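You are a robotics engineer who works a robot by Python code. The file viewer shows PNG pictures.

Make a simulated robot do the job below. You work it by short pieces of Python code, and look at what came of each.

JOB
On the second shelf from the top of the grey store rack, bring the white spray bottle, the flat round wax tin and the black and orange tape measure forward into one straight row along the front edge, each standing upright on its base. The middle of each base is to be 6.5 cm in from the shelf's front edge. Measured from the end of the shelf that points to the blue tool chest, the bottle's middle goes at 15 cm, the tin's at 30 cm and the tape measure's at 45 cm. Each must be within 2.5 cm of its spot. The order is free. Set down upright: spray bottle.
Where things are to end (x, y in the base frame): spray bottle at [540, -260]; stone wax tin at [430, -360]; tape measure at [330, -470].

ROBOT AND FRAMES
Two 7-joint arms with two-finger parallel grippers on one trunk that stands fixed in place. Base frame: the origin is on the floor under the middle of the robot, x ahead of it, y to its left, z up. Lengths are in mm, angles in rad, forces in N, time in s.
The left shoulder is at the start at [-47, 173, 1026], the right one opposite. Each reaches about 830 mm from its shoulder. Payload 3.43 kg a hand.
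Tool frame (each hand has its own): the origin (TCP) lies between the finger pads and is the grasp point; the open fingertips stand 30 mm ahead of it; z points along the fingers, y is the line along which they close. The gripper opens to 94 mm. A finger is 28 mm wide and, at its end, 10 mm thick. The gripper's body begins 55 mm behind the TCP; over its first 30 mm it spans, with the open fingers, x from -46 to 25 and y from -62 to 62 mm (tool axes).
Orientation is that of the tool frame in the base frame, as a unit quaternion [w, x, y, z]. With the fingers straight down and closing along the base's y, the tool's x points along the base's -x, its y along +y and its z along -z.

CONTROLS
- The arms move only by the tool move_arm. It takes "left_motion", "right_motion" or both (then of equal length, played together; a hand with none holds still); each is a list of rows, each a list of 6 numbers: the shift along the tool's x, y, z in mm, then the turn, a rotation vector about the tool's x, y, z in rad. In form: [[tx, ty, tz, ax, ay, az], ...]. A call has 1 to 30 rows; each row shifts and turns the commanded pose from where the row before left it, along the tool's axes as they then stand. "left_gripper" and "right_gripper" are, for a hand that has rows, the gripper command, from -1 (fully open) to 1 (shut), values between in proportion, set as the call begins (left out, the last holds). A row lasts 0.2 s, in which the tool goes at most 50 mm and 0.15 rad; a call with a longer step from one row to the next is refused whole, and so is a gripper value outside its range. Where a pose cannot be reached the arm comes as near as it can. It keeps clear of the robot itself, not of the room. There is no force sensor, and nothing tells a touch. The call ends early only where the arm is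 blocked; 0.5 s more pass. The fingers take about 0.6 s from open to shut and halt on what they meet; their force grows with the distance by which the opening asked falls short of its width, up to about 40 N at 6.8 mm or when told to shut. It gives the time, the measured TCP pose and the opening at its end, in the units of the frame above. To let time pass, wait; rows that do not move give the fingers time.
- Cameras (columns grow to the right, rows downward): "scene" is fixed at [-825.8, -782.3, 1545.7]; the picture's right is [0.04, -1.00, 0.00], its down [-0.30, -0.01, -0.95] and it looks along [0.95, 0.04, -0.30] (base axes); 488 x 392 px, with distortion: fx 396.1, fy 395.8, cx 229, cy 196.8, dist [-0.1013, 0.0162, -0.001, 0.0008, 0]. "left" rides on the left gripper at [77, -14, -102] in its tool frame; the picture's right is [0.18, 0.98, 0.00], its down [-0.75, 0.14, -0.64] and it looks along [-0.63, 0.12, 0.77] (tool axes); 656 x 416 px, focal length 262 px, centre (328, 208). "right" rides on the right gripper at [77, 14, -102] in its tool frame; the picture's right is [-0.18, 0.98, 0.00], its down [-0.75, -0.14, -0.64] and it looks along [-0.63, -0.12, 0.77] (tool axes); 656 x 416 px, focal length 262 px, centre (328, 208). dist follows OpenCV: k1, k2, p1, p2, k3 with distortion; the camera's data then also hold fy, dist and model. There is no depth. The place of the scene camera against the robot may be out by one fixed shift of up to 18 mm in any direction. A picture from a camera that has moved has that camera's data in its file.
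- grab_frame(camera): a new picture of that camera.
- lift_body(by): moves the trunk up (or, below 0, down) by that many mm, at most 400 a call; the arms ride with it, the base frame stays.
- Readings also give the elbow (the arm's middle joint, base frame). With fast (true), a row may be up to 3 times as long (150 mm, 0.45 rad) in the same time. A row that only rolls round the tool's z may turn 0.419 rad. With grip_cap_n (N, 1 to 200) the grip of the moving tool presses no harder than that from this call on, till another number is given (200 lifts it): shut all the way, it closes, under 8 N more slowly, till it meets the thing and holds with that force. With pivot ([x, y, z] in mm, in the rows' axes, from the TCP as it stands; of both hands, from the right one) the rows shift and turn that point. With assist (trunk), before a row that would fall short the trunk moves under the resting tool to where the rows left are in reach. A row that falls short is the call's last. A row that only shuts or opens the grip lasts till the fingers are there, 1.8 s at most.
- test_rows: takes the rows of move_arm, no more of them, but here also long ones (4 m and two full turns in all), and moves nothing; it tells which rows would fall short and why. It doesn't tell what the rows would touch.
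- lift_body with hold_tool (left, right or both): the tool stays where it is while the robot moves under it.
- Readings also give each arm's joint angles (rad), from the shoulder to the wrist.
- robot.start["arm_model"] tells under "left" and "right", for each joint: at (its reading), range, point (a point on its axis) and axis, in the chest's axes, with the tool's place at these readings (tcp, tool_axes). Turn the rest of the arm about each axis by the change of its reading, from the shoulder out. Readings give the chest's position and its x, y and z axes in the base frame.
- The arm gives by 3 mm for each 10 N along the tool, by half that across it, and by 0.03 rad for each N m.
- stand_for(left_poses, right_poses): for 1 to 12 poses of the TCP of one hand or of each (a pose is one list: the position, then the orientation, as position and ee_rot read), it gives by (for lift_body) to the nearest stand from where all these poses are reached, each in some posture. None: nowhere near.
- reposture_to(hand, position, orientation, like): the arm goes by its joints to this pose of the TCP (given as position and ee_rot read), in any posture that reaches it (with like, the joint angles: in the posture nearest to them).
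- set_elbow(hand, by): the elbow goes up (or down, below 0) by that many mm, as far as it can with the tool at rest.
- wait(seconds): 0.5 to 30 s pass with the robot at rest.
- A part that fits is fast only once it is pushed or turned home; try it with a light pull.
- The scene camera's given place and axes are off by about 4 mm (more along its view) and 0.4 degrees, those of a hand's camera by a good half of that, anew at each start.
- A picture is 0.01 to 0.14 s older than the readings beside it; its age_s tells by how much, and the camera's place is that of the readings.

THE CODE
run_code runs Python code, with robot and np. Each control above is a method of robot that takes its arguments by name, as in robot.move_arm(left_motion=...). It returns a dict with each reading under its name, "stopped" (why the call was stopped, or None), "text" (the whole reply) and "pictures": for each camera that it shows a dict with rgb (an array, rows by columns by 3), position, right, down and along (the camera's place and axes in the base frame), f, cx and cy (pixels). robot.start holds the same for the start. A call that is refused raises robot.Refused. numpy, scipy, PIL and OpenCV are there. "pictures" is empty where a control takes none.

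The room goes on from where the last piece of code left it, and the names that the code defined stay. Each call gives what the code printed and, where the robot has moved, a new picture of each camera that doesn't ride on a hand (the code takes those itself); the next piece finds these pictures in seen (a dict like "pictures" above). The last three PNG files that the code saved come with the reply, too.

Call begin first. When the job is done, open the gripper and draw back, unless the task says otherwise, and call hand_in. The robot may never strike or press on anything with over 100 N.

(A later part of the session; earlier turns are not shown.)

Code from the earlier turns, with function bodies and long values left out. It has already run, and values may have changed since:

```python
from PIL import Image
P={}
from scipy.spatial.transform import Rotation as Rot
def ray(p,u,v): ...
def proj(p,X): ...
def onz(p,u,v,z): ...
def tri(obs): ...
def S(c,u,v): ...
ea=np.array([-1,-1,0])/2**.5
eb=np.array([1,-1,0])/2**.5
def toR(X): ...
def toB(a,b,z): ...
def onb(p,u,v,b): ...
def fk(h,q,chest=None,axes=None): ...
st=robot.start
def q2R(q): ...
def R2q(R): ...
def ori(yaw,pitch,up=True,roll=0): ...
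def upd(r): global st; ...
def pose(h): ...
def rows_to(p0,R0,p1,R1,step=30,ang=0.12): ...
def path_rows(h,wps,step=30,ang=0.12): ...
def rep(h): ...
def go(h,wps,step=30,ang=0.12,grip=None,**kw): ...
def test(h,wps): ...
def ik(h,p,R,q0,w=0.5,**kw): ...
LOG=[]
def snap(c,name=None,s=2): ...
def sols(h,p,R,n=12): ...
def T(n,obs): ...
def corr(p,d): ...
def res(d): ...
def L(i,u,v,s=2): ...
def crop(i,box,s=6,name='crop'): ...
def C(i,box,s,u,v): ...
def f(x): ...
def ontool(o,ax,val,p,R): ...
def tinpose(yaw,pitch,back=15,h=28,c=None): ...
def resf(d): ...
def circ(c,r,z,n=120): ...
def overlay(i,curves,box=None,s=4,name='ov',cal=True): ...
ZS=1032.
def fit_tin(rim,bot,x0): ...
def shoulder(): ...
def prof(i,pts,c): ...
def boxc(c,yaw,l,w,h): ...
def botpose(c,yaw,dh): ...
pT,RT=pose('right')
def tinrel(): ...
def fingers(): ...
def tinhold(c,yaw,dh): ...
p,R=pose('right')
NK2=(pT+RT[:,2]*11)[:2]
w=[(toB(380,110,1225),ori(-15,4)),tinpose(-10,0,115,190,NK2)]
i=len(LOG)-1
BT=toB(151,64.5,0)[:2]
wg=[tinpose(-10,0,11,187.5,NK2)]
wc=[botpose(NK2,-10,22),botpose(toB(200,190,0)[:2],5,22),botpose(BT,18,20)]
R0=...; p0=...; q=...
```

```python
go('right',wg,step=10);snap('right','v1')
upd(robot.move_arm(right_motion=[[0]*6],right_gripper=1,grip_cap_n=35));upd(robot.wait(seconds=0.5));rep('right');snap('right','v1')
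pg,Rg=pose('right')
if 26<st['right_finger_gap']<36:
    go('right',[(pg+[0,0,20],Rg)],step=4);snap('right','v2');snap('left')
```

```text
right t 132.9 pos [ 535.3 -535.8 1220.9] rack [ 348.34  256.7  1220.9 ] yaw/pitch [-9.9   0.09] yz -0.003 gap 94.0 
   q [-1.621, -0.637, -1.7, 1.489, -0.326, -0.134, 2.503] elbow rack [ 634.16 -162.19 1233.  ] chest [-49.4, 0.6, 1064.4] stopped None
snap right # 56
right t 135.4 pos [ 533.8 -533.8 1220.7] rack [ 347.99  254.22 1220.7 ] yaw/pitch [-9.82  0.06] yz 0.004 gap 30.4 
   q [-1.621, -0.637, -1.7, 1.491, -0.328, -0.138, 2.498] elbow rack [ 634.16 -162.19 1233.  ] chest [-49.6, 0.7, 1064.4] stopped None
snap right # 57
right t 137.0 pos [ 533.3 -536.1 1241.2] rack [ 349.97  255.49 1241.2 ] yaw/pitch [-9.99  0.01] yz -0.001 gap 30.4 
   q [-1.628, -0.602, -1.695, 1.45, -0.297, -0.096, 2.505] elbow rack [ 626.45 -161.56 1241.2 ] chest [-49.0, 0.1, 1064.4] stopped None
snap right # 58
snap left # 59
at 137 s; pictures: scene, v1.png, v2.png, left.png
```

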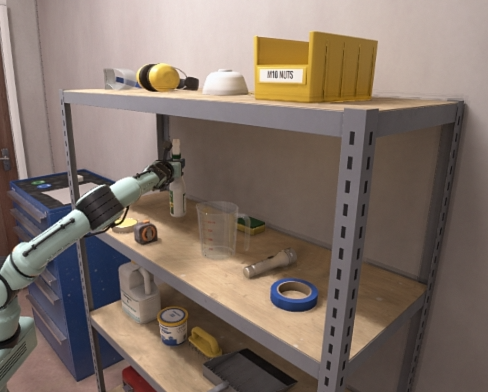

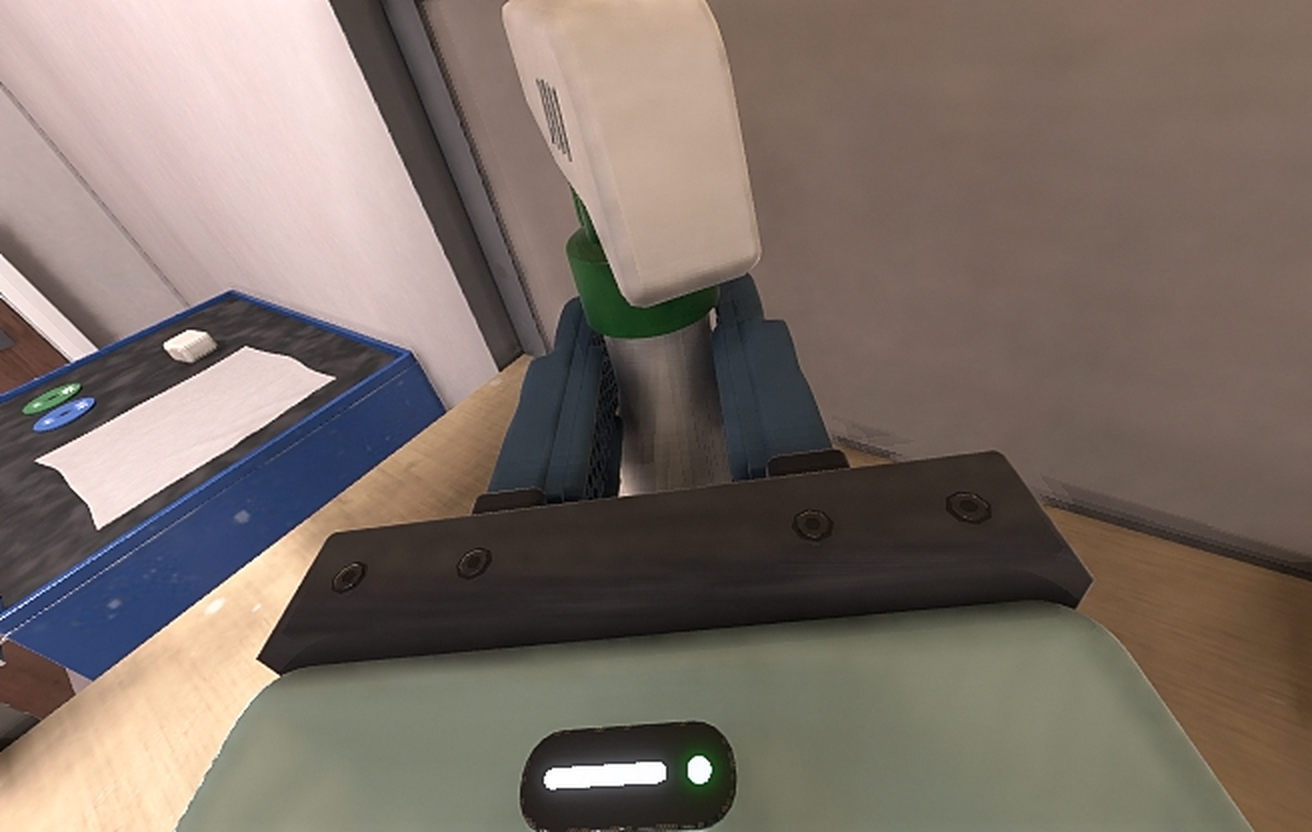

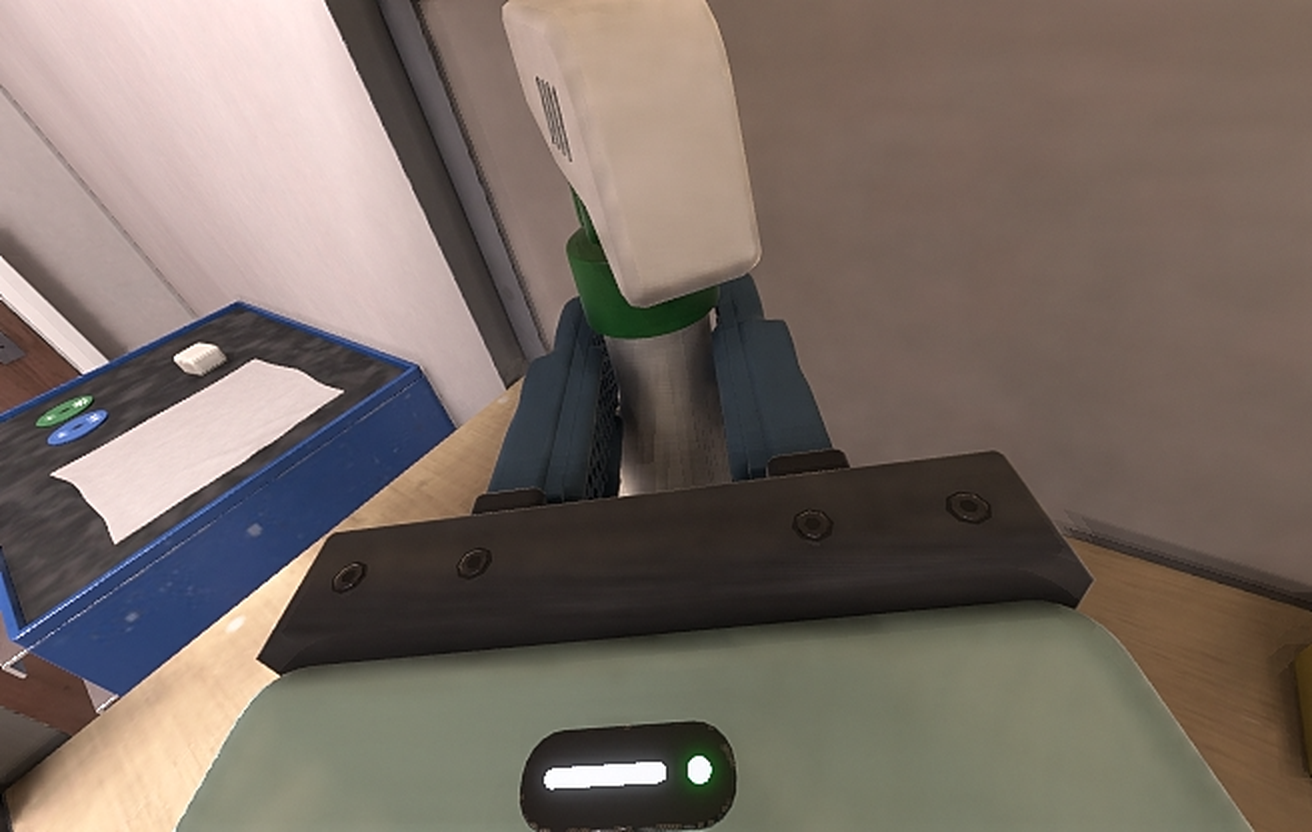

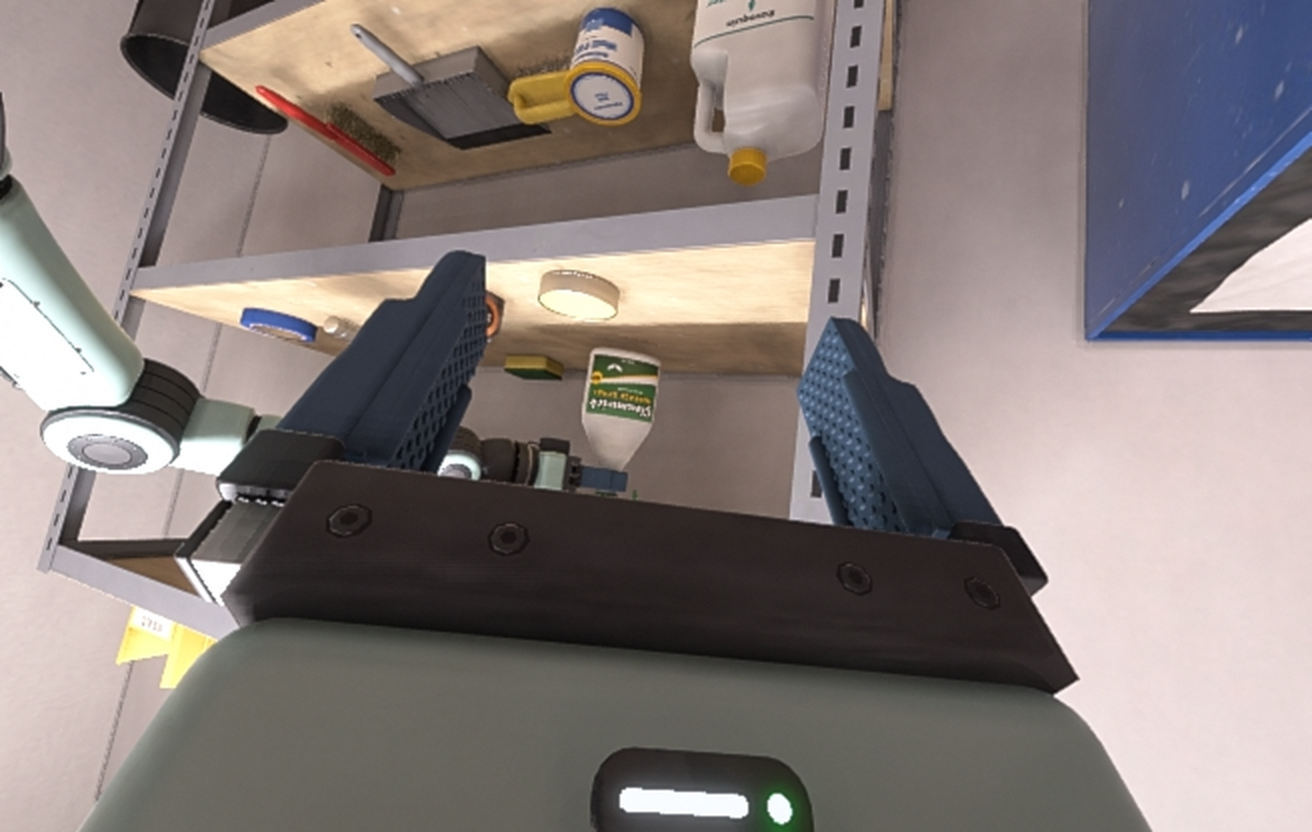

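```python
def botpose(c,yaw,dh): return tinpose(yaw,0.06,13,188.7+dh,c)
w=[botpose(toB(175,205,0)[:2],6,25),botpose(BT,17,20)]
test('right',w)
go('right',w[:1],step=14,ang=.04)
go('right',w[1:],step=12,ang=.04);snap('right','v1');snap('left')
```

```text
every row is in reach
right t 140.8 pos [ 608.7 -378.2 1244.4] rack [ 185.    197.16 1244.4 ] yaw/pitch [5.92 0.24] yz -0.002 gap 30.4 
   q [-2.0, -0.616, -1.829, 1.443, -0.213, -0.07, 2.407] elbow rack [ 566.77 -131.72 1243.5 ] chest [-49.0, 0.3, 1064.4] stopped None
right t 143.9 pos [ 526.9 -261.5 1240.2] rack [ 160.32   56.8  1240.2 ] yaw/pitch [17.07  0.1 ] yz 0.003 gap 30.4 
   q [-1.676, -0.529, -1.477, 1.895, -0.288, -0.197, 2.536] elbow rack [ 606.65 -171.6  1267.3 ] chest [-47.4, -0.1, 1063.2] stopped None
snap right # 60
snap left # 61
at 144 s; pictures: scene, v1.png, left.png
```

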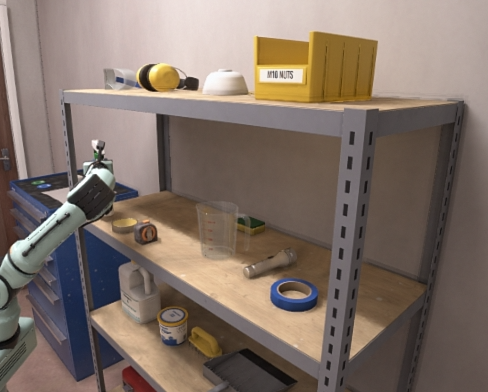

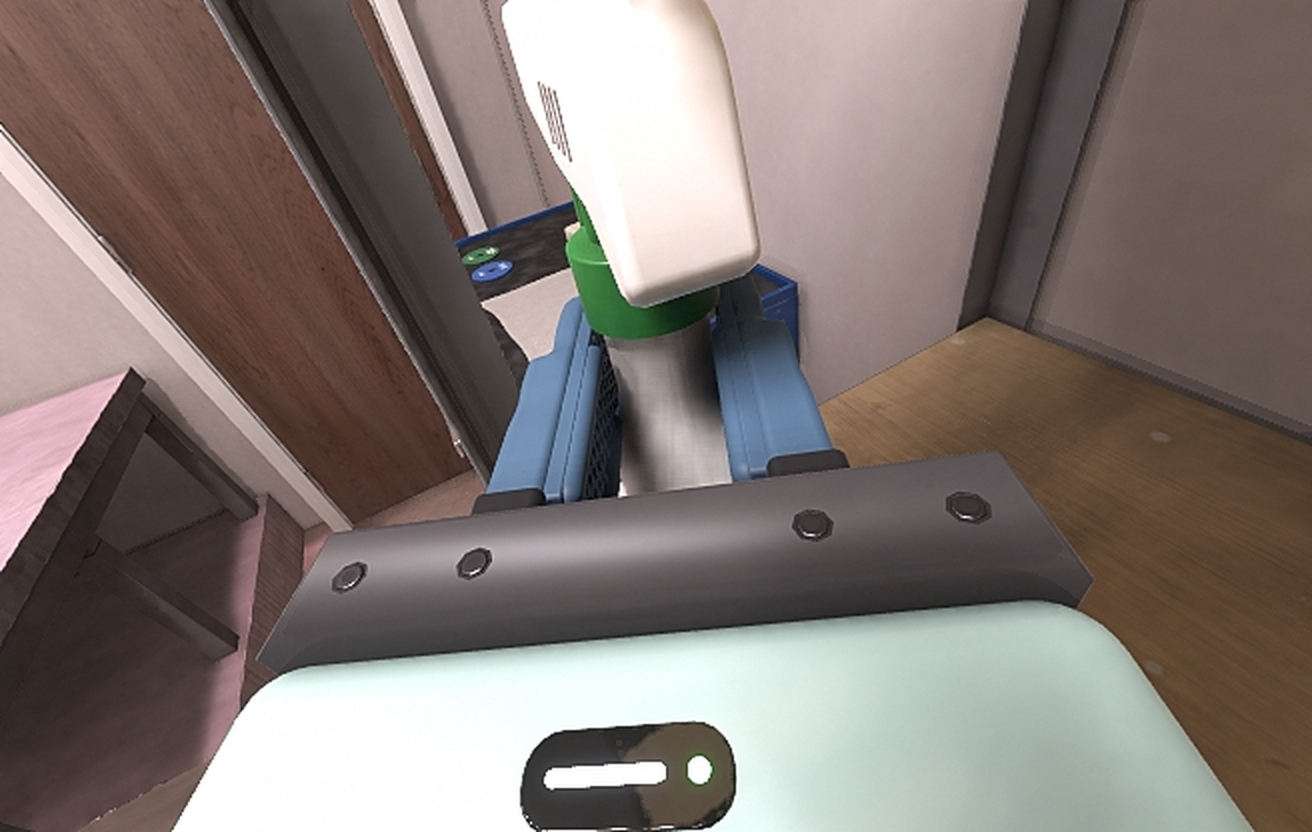

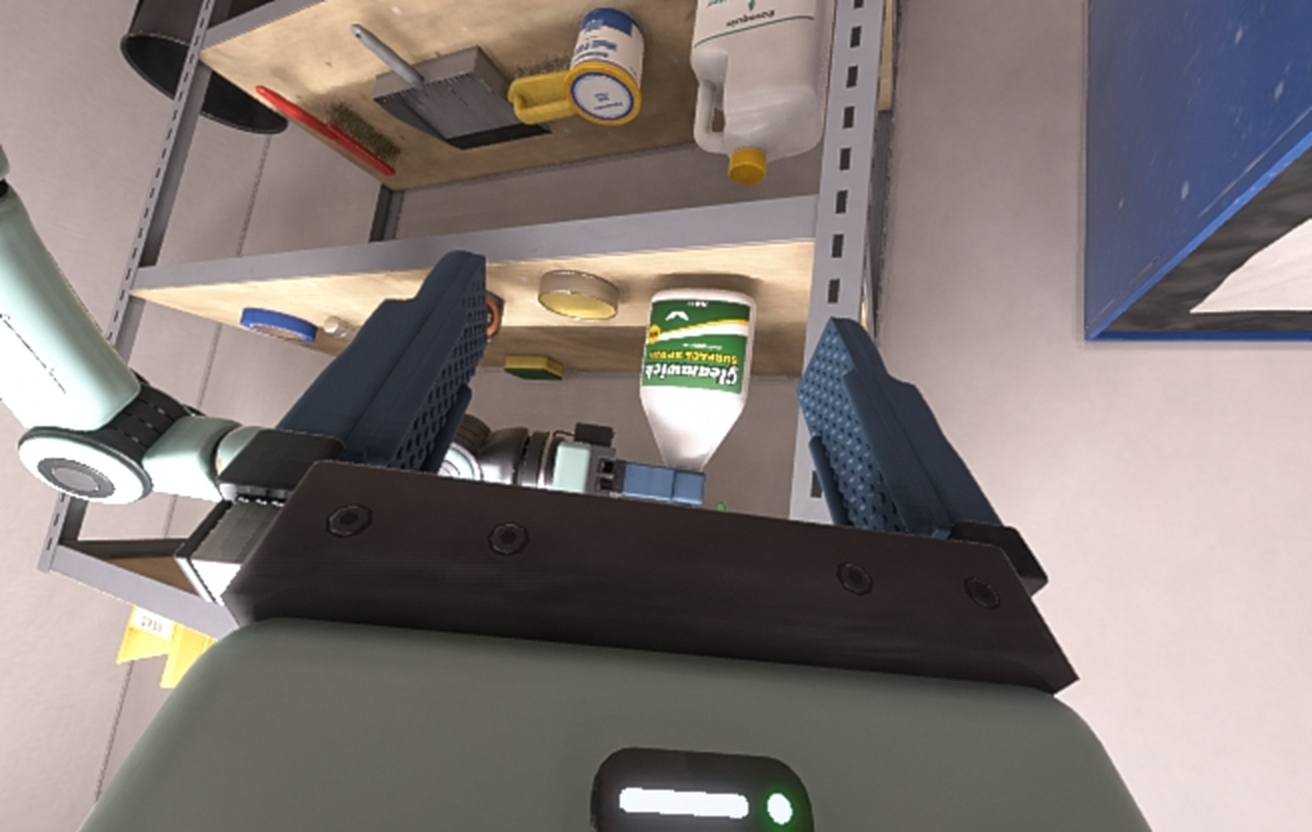

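```python
go('right',[botpose(BT,17,5)],step=5)
go('right',[botpose(BT,17,-1.0)],step=2);snap('right','v1');snap('left');crop(len(LOG)-1,(250,110,420,260),6,'left')
```

```text
right t 145.1 pos [ 524.9 -265.4 1227. ] rack [ 164.5    58.14 1227.  ] yaw/pitch [17.09 -0.11] yz 0.006 gap 30.4 
   q [-1.682, -0.565, -1.496, 1.92, -0.305, -0.223, 2.513] elbow rack [ 614.22 -168.7  1258.2 ] chest [-47.5, -0.0, 1063.2] stopped None
right t 146.1 pos [ 529.  -263.8 1221.9] rack [ 160.47   59.91 1221.9 ] yaw/pitch [17.07 -0.1 ] yz -0.003 gap 30.4 
   q [-1.7, -0.574, -1.515, 1.923, -0.304, -0.236, 2.508] elbow rack [ 608.13 -161.06 1255.  ] chest [-47.6, 0.1, 1063.2] stopped None
snap right # 62
snap left # 63
at 146 s; pictures: scene, v1.png, left.png
```

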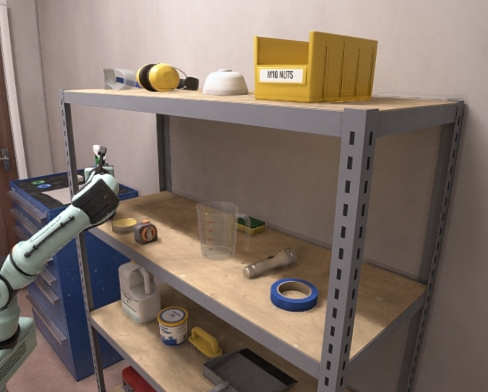

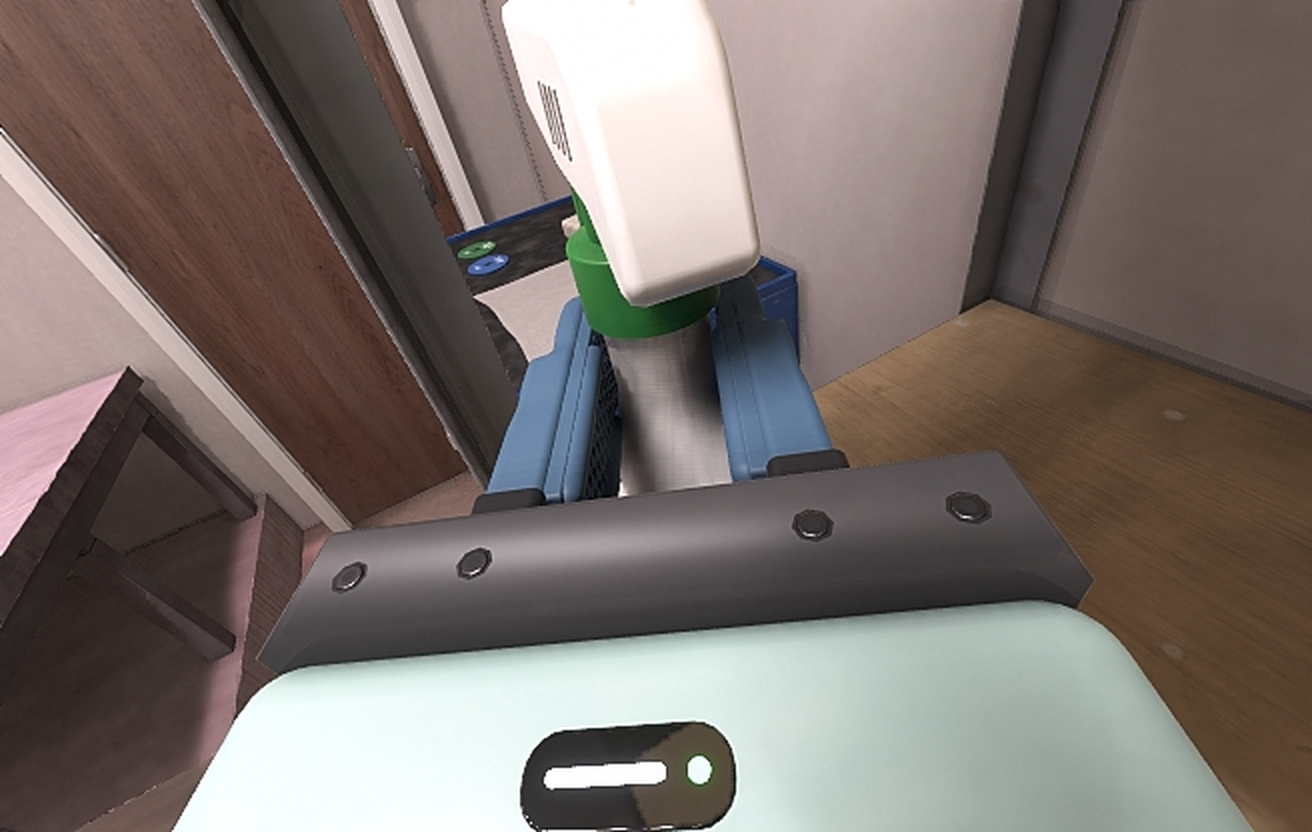

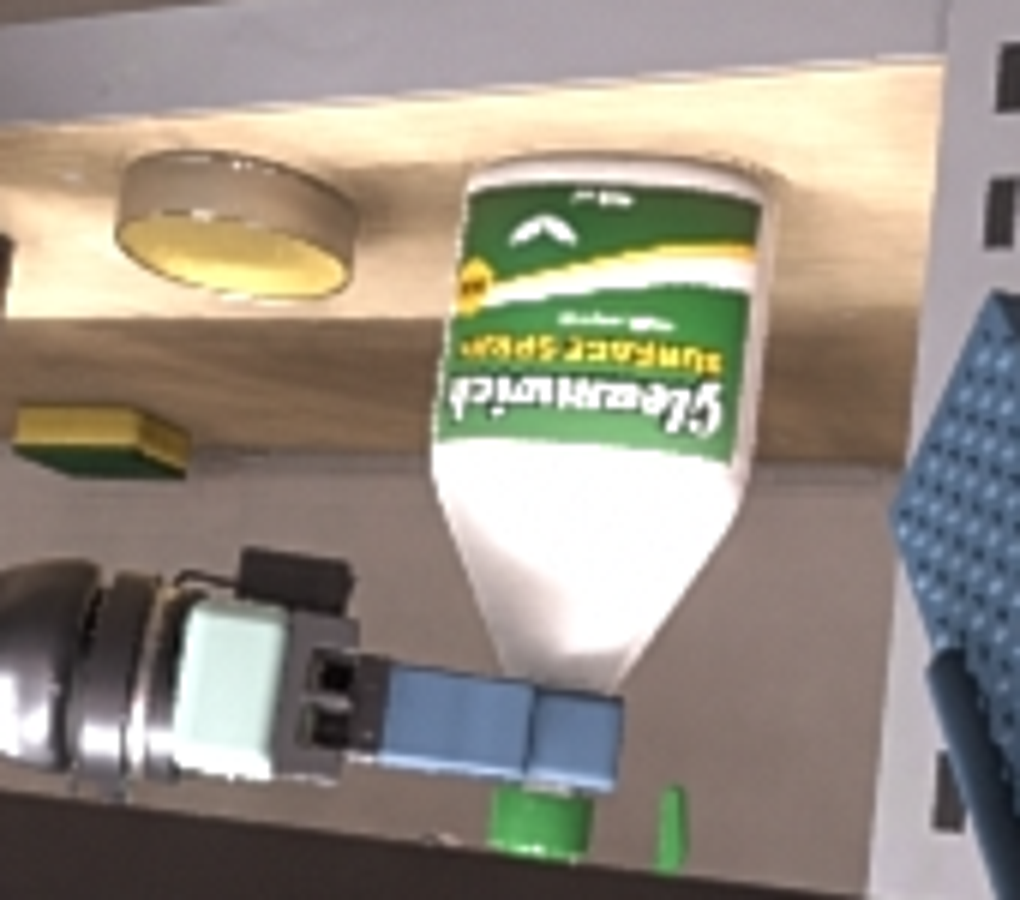

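```python
p,R=pose('right');go('right',[(p+[0,0,-1.5],None)])
upd(robot.move_arm(right_motion=[[0]*6],right_gripper=0.15));upd(robot.wait(seconds=0.5));upd(robot.move_arm(right_motion=[[0]*6],right_gripper=-1));rep('right');snap('right','v1')
p,R=pose('right')
w=[(p-R[:,2]*115+[0,0,8],None)];test('right',w)
go('right',w,step=14);snap('right','v2');snap('left')
```

```text
right t 146.5 pos [ 528.8 -261.7 1219.1] rack [ 159.12   58.28 1219.1 ] yaw/pitch [16.93 -0.32] yz 0.001 gap 30.4 
   q [-1.703, -0.576, -1.518, 1.923, -0.305, -0.241, 2.505] elbow rack [ 608.13 -161.06 1255.  ] chest [-47.8, 0.3, 1063.2] stopped None
right t 148.8 pos [ 530.  -263.2 1217.2] rack [ 159.33   60.19 1217.2 ] yaw/pitch [17.17 -0.06] yz -0.007 gap 93.6 
   q [-1.71, -0.579, -1.525, 1.923, -0.302, -0.239, 2.505] elbow rack [ 611.32 -160.43 1254.7 ] chest [-48.6, -0.7, 1063.0] stopped None
snap right # 64
every row is in reach
right t 151.1 pos [ 419.  -298.5 1226.6] rack [ 262.78    6.66 1226.6 ] yaw/pitch [17.17 -0.06] yz -0.007 gap 93.6 
   q [-1.134, -0.723, -1.038, 2.197, -0.276, -0.138, 2.461] elbow rack [ 708.26 -233.47 1237.5 ] chest [-48.7, -0.7, 1062.9] stopped None
snap right # 65
snap left # 66
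at 151 s; pictures: scene, v1.png, v2.png, left.png
```

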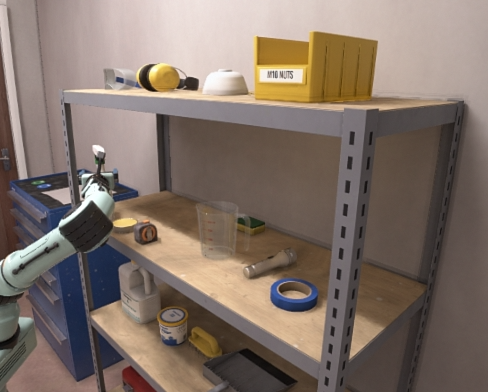

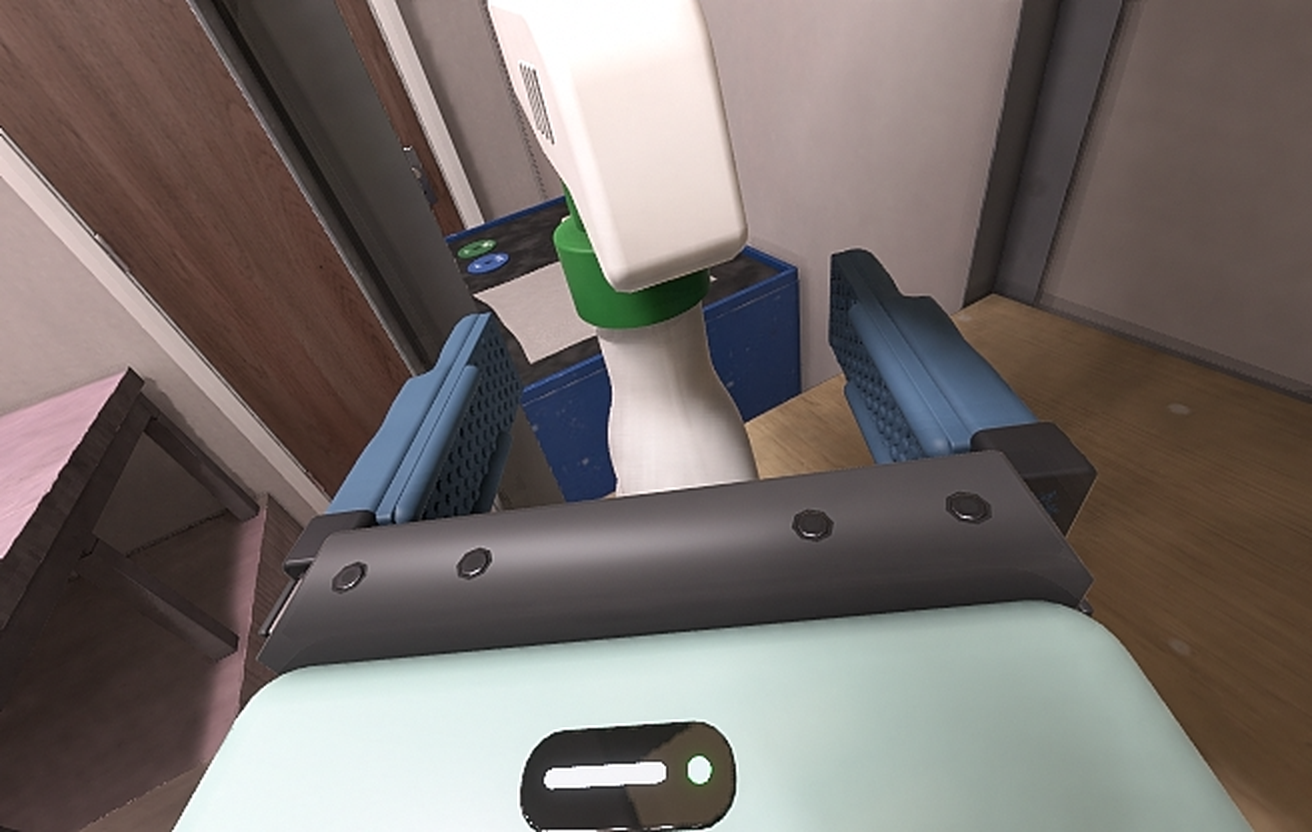

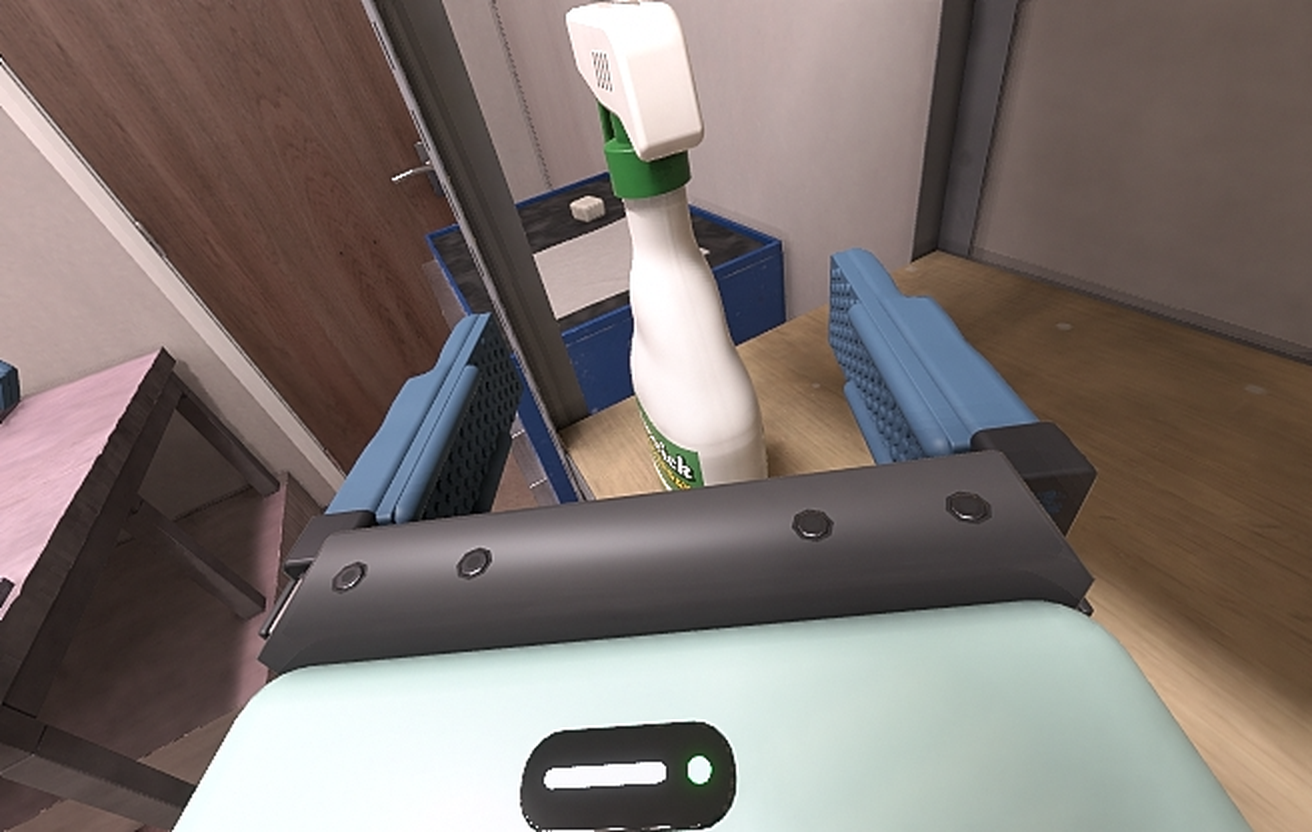

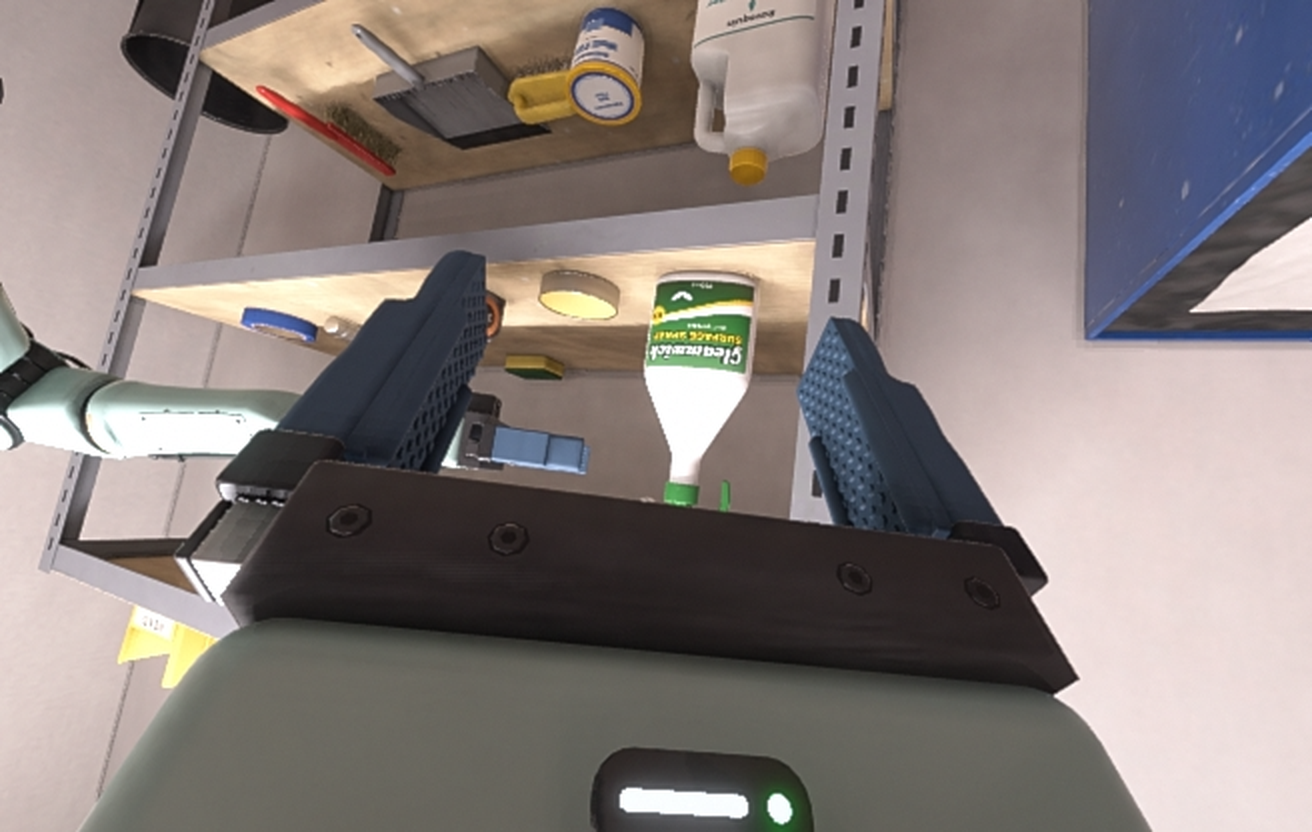

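```python
w=[(toB(320,-50,1230),ori(0,15)),(toB(320,-100,1200),ori(-28,38))]
r=test('right',w)
if 'every row' in r['text']:
    go('right',w,step=20,ang=.06)
snap('right');i=len(LOG)-1
def cross(a,b,z=ZS):
    t=np.linspace(-25,25,21)[:,None];c=toB(a,b,z);return [c+t*ea,c+t*eb]
line=lambda p,q:p+(q-p)*np.linspace(0,1,90)[:,None]
def ell(a,b,ra,rb):
    t=np.linspace(0,2*np.pi,80)[:,None];return toB(a,b,ZS)+ra*np.cos(t)*ea+rb*np.sin(t)*eb
overlay(i,[line(toB(0,0,ZS),toB(600,0,ZS)),line(toB(0,0,ZS),toB(0,300,ZS)),ell(150,65,50,29),circ(toB(300,65,0),44.5,1056)]+boxc(toB(450,65,0),-45,66,36,66),(100,0,620,260),3,'ov')
```

```text
every row is in reach
right t 156.4 pos [ 302.  -262.1 1198.1] rack [ 319.78 -101.81 1198.1 ] yaw/pitch [-28.83  37.6 ] yz 0.008 gap 93.6 
   q [-0.206, -0.483, 0.176, 2.302, 1.983, -0.937, 1.283] elbow rack [ 639.53 -375.88 1344.  ] chest [-50.2, 0.6, 1062.4] stopped None
snap right # 67
at 156 s; pictures: scene, right.png, ov.png
```

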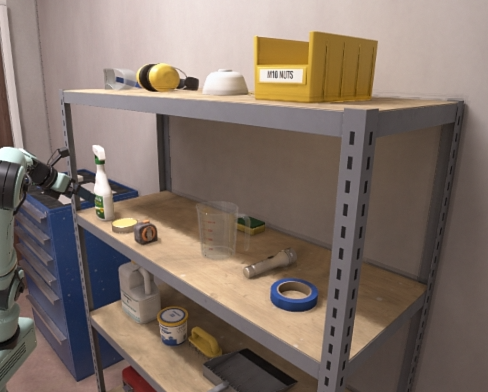

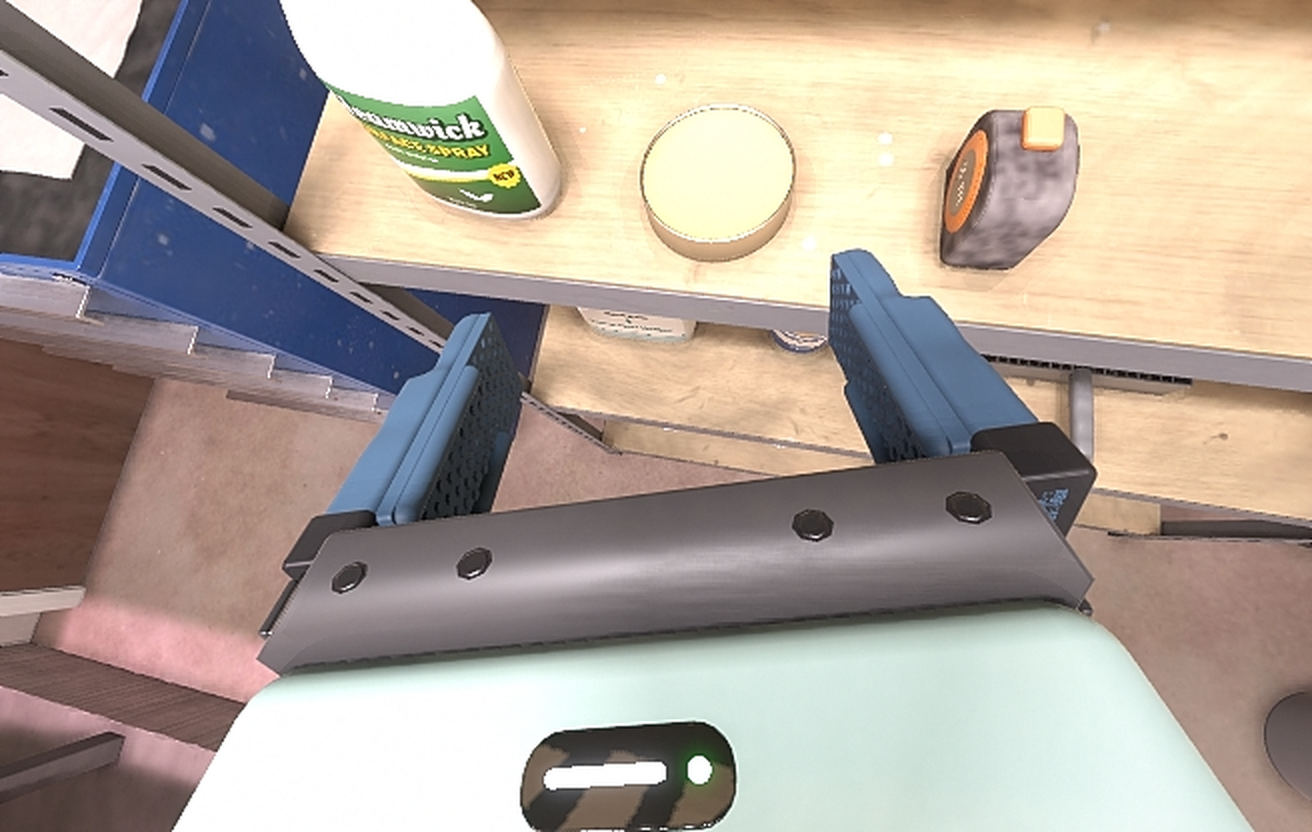

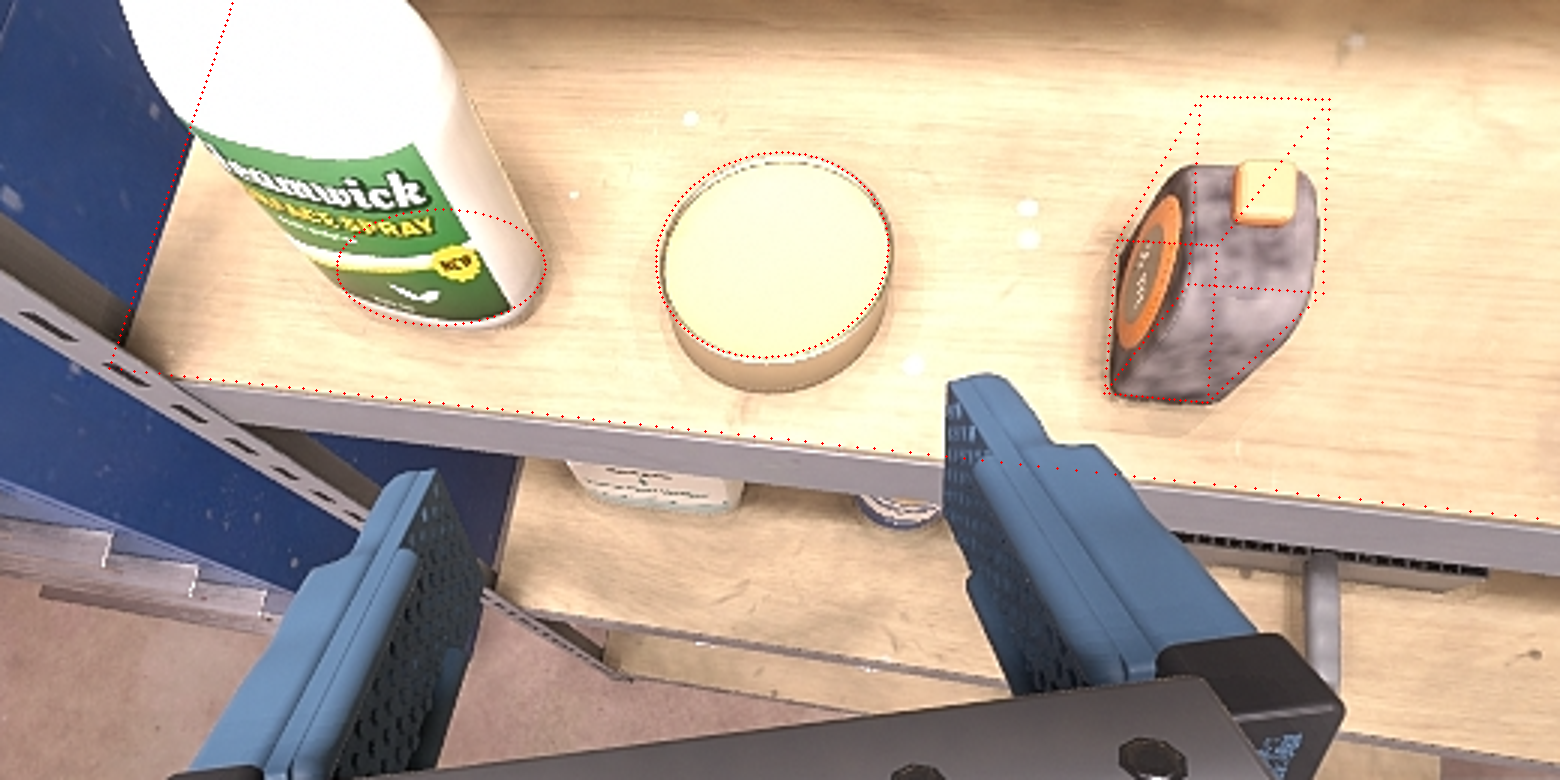

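```python
upd(robot.wait(seconds=3));rep('right');rep('left')
sc=snap('scene','sc',1);snap('right')
print('tin',toR(onz(*L(67,718,173),1056)),'tape',toR(onz(*L(67,1043,126),1101)))
a=Image.fromarray(P['scene']['rgb']).resize((732,588),Image.BICUBIC);b=Image.fromarray(sc['rgb']).resize((732,588),Image.BICUBIC)
Image.fromarray(np.hstack([a,b])).save('cmp.png')
```

```text
right t 159.4 pos [ 302.  -262.2 1197.9] rack [ 319.85 -101.74 1197.9 ] yaw/pitch [-28.72  37.77] yz 0.007 gap 93.6 
   q [-0.206, -0.483, 0.176, 2.302, 1.983, -0.937, 1.283] elbow rack [ 638.68 -374.18 1344.1 ] chest [-50.3, 0.6, 1062.4] stopped None
left t 159.4 pos [ 372.    85.2 1226. ] rack [  24.7  -297.89 1226.  ] yaw/pitch [-76.37  47.86] yz -0.004 gap 94.0 
   q [-0.22, 0.031, -0.007, 1.607, 0.337, 1.222, -1.251] elbow rack [ 120.58 -661.91 1361.8 ] chest [-50.3, 0.6, 1062.4] stopped None
snap scene # 68
snap right # 69
tin [ 303.64   61.72 1056.  ] tape [ 450.03   62.83 1101.  ]
at 159 s; pictures: scene, sc.png, right.png, cmp.png
```

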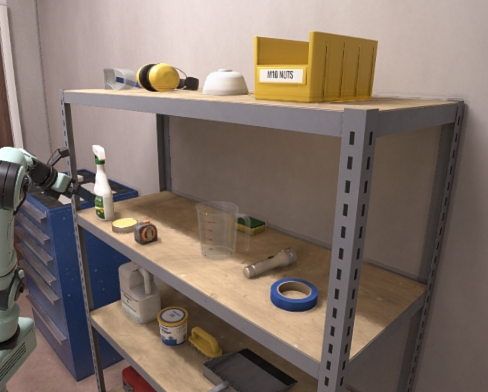

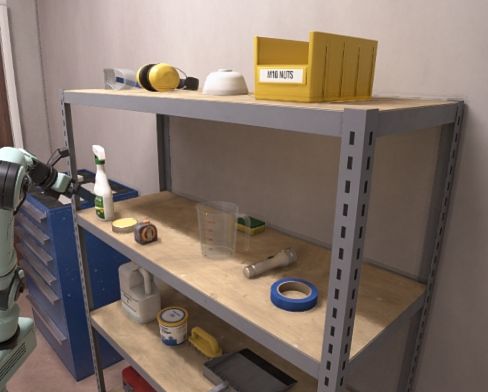

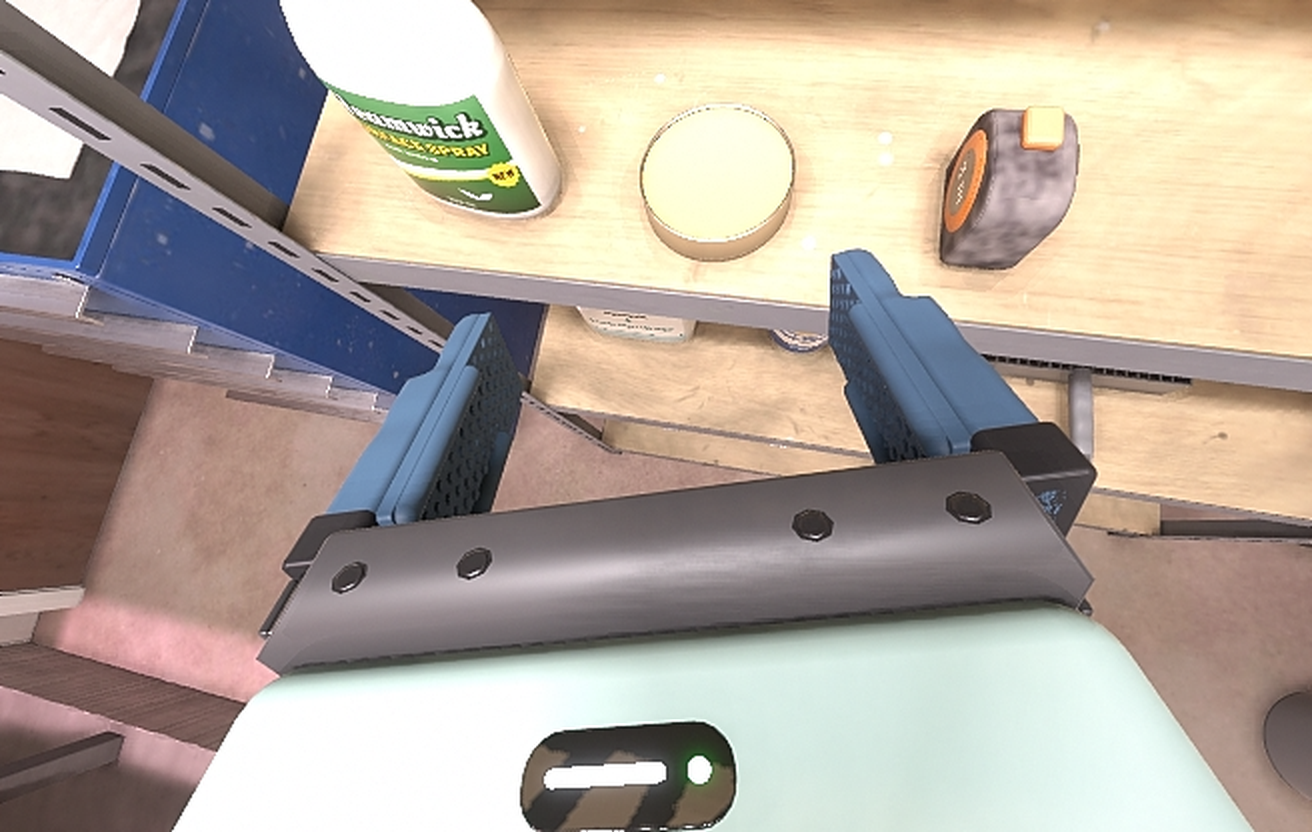

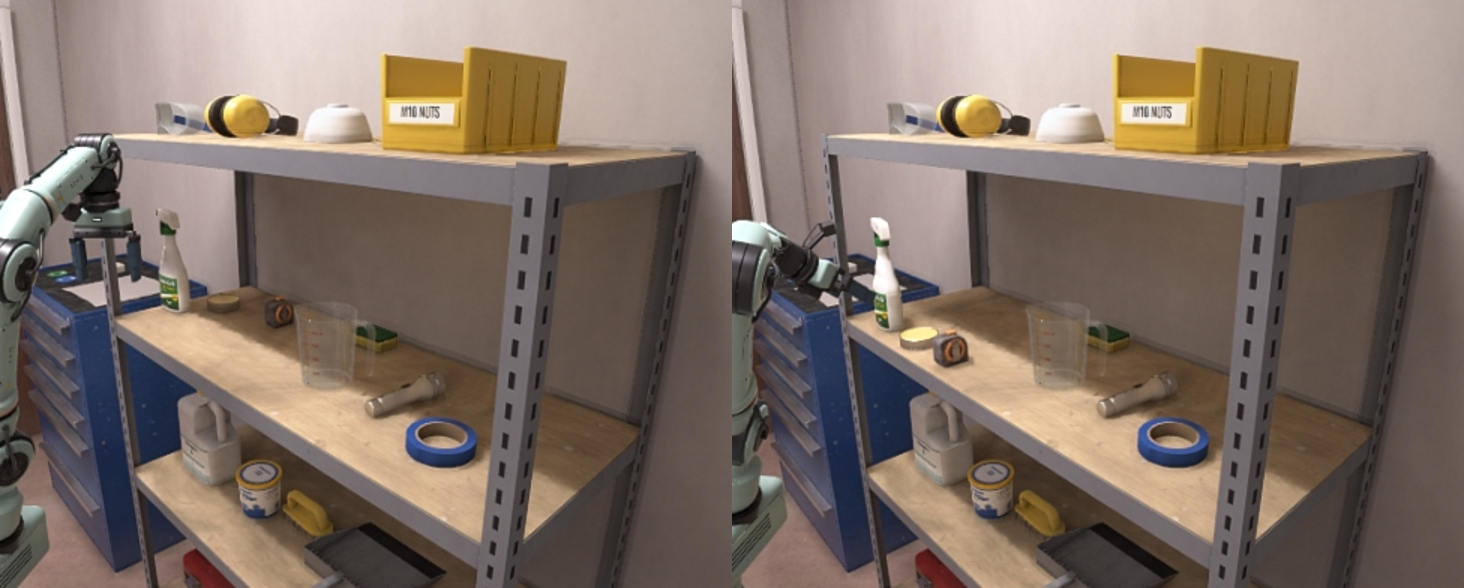

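Request:
hand_in()

```text
Handed in.
```

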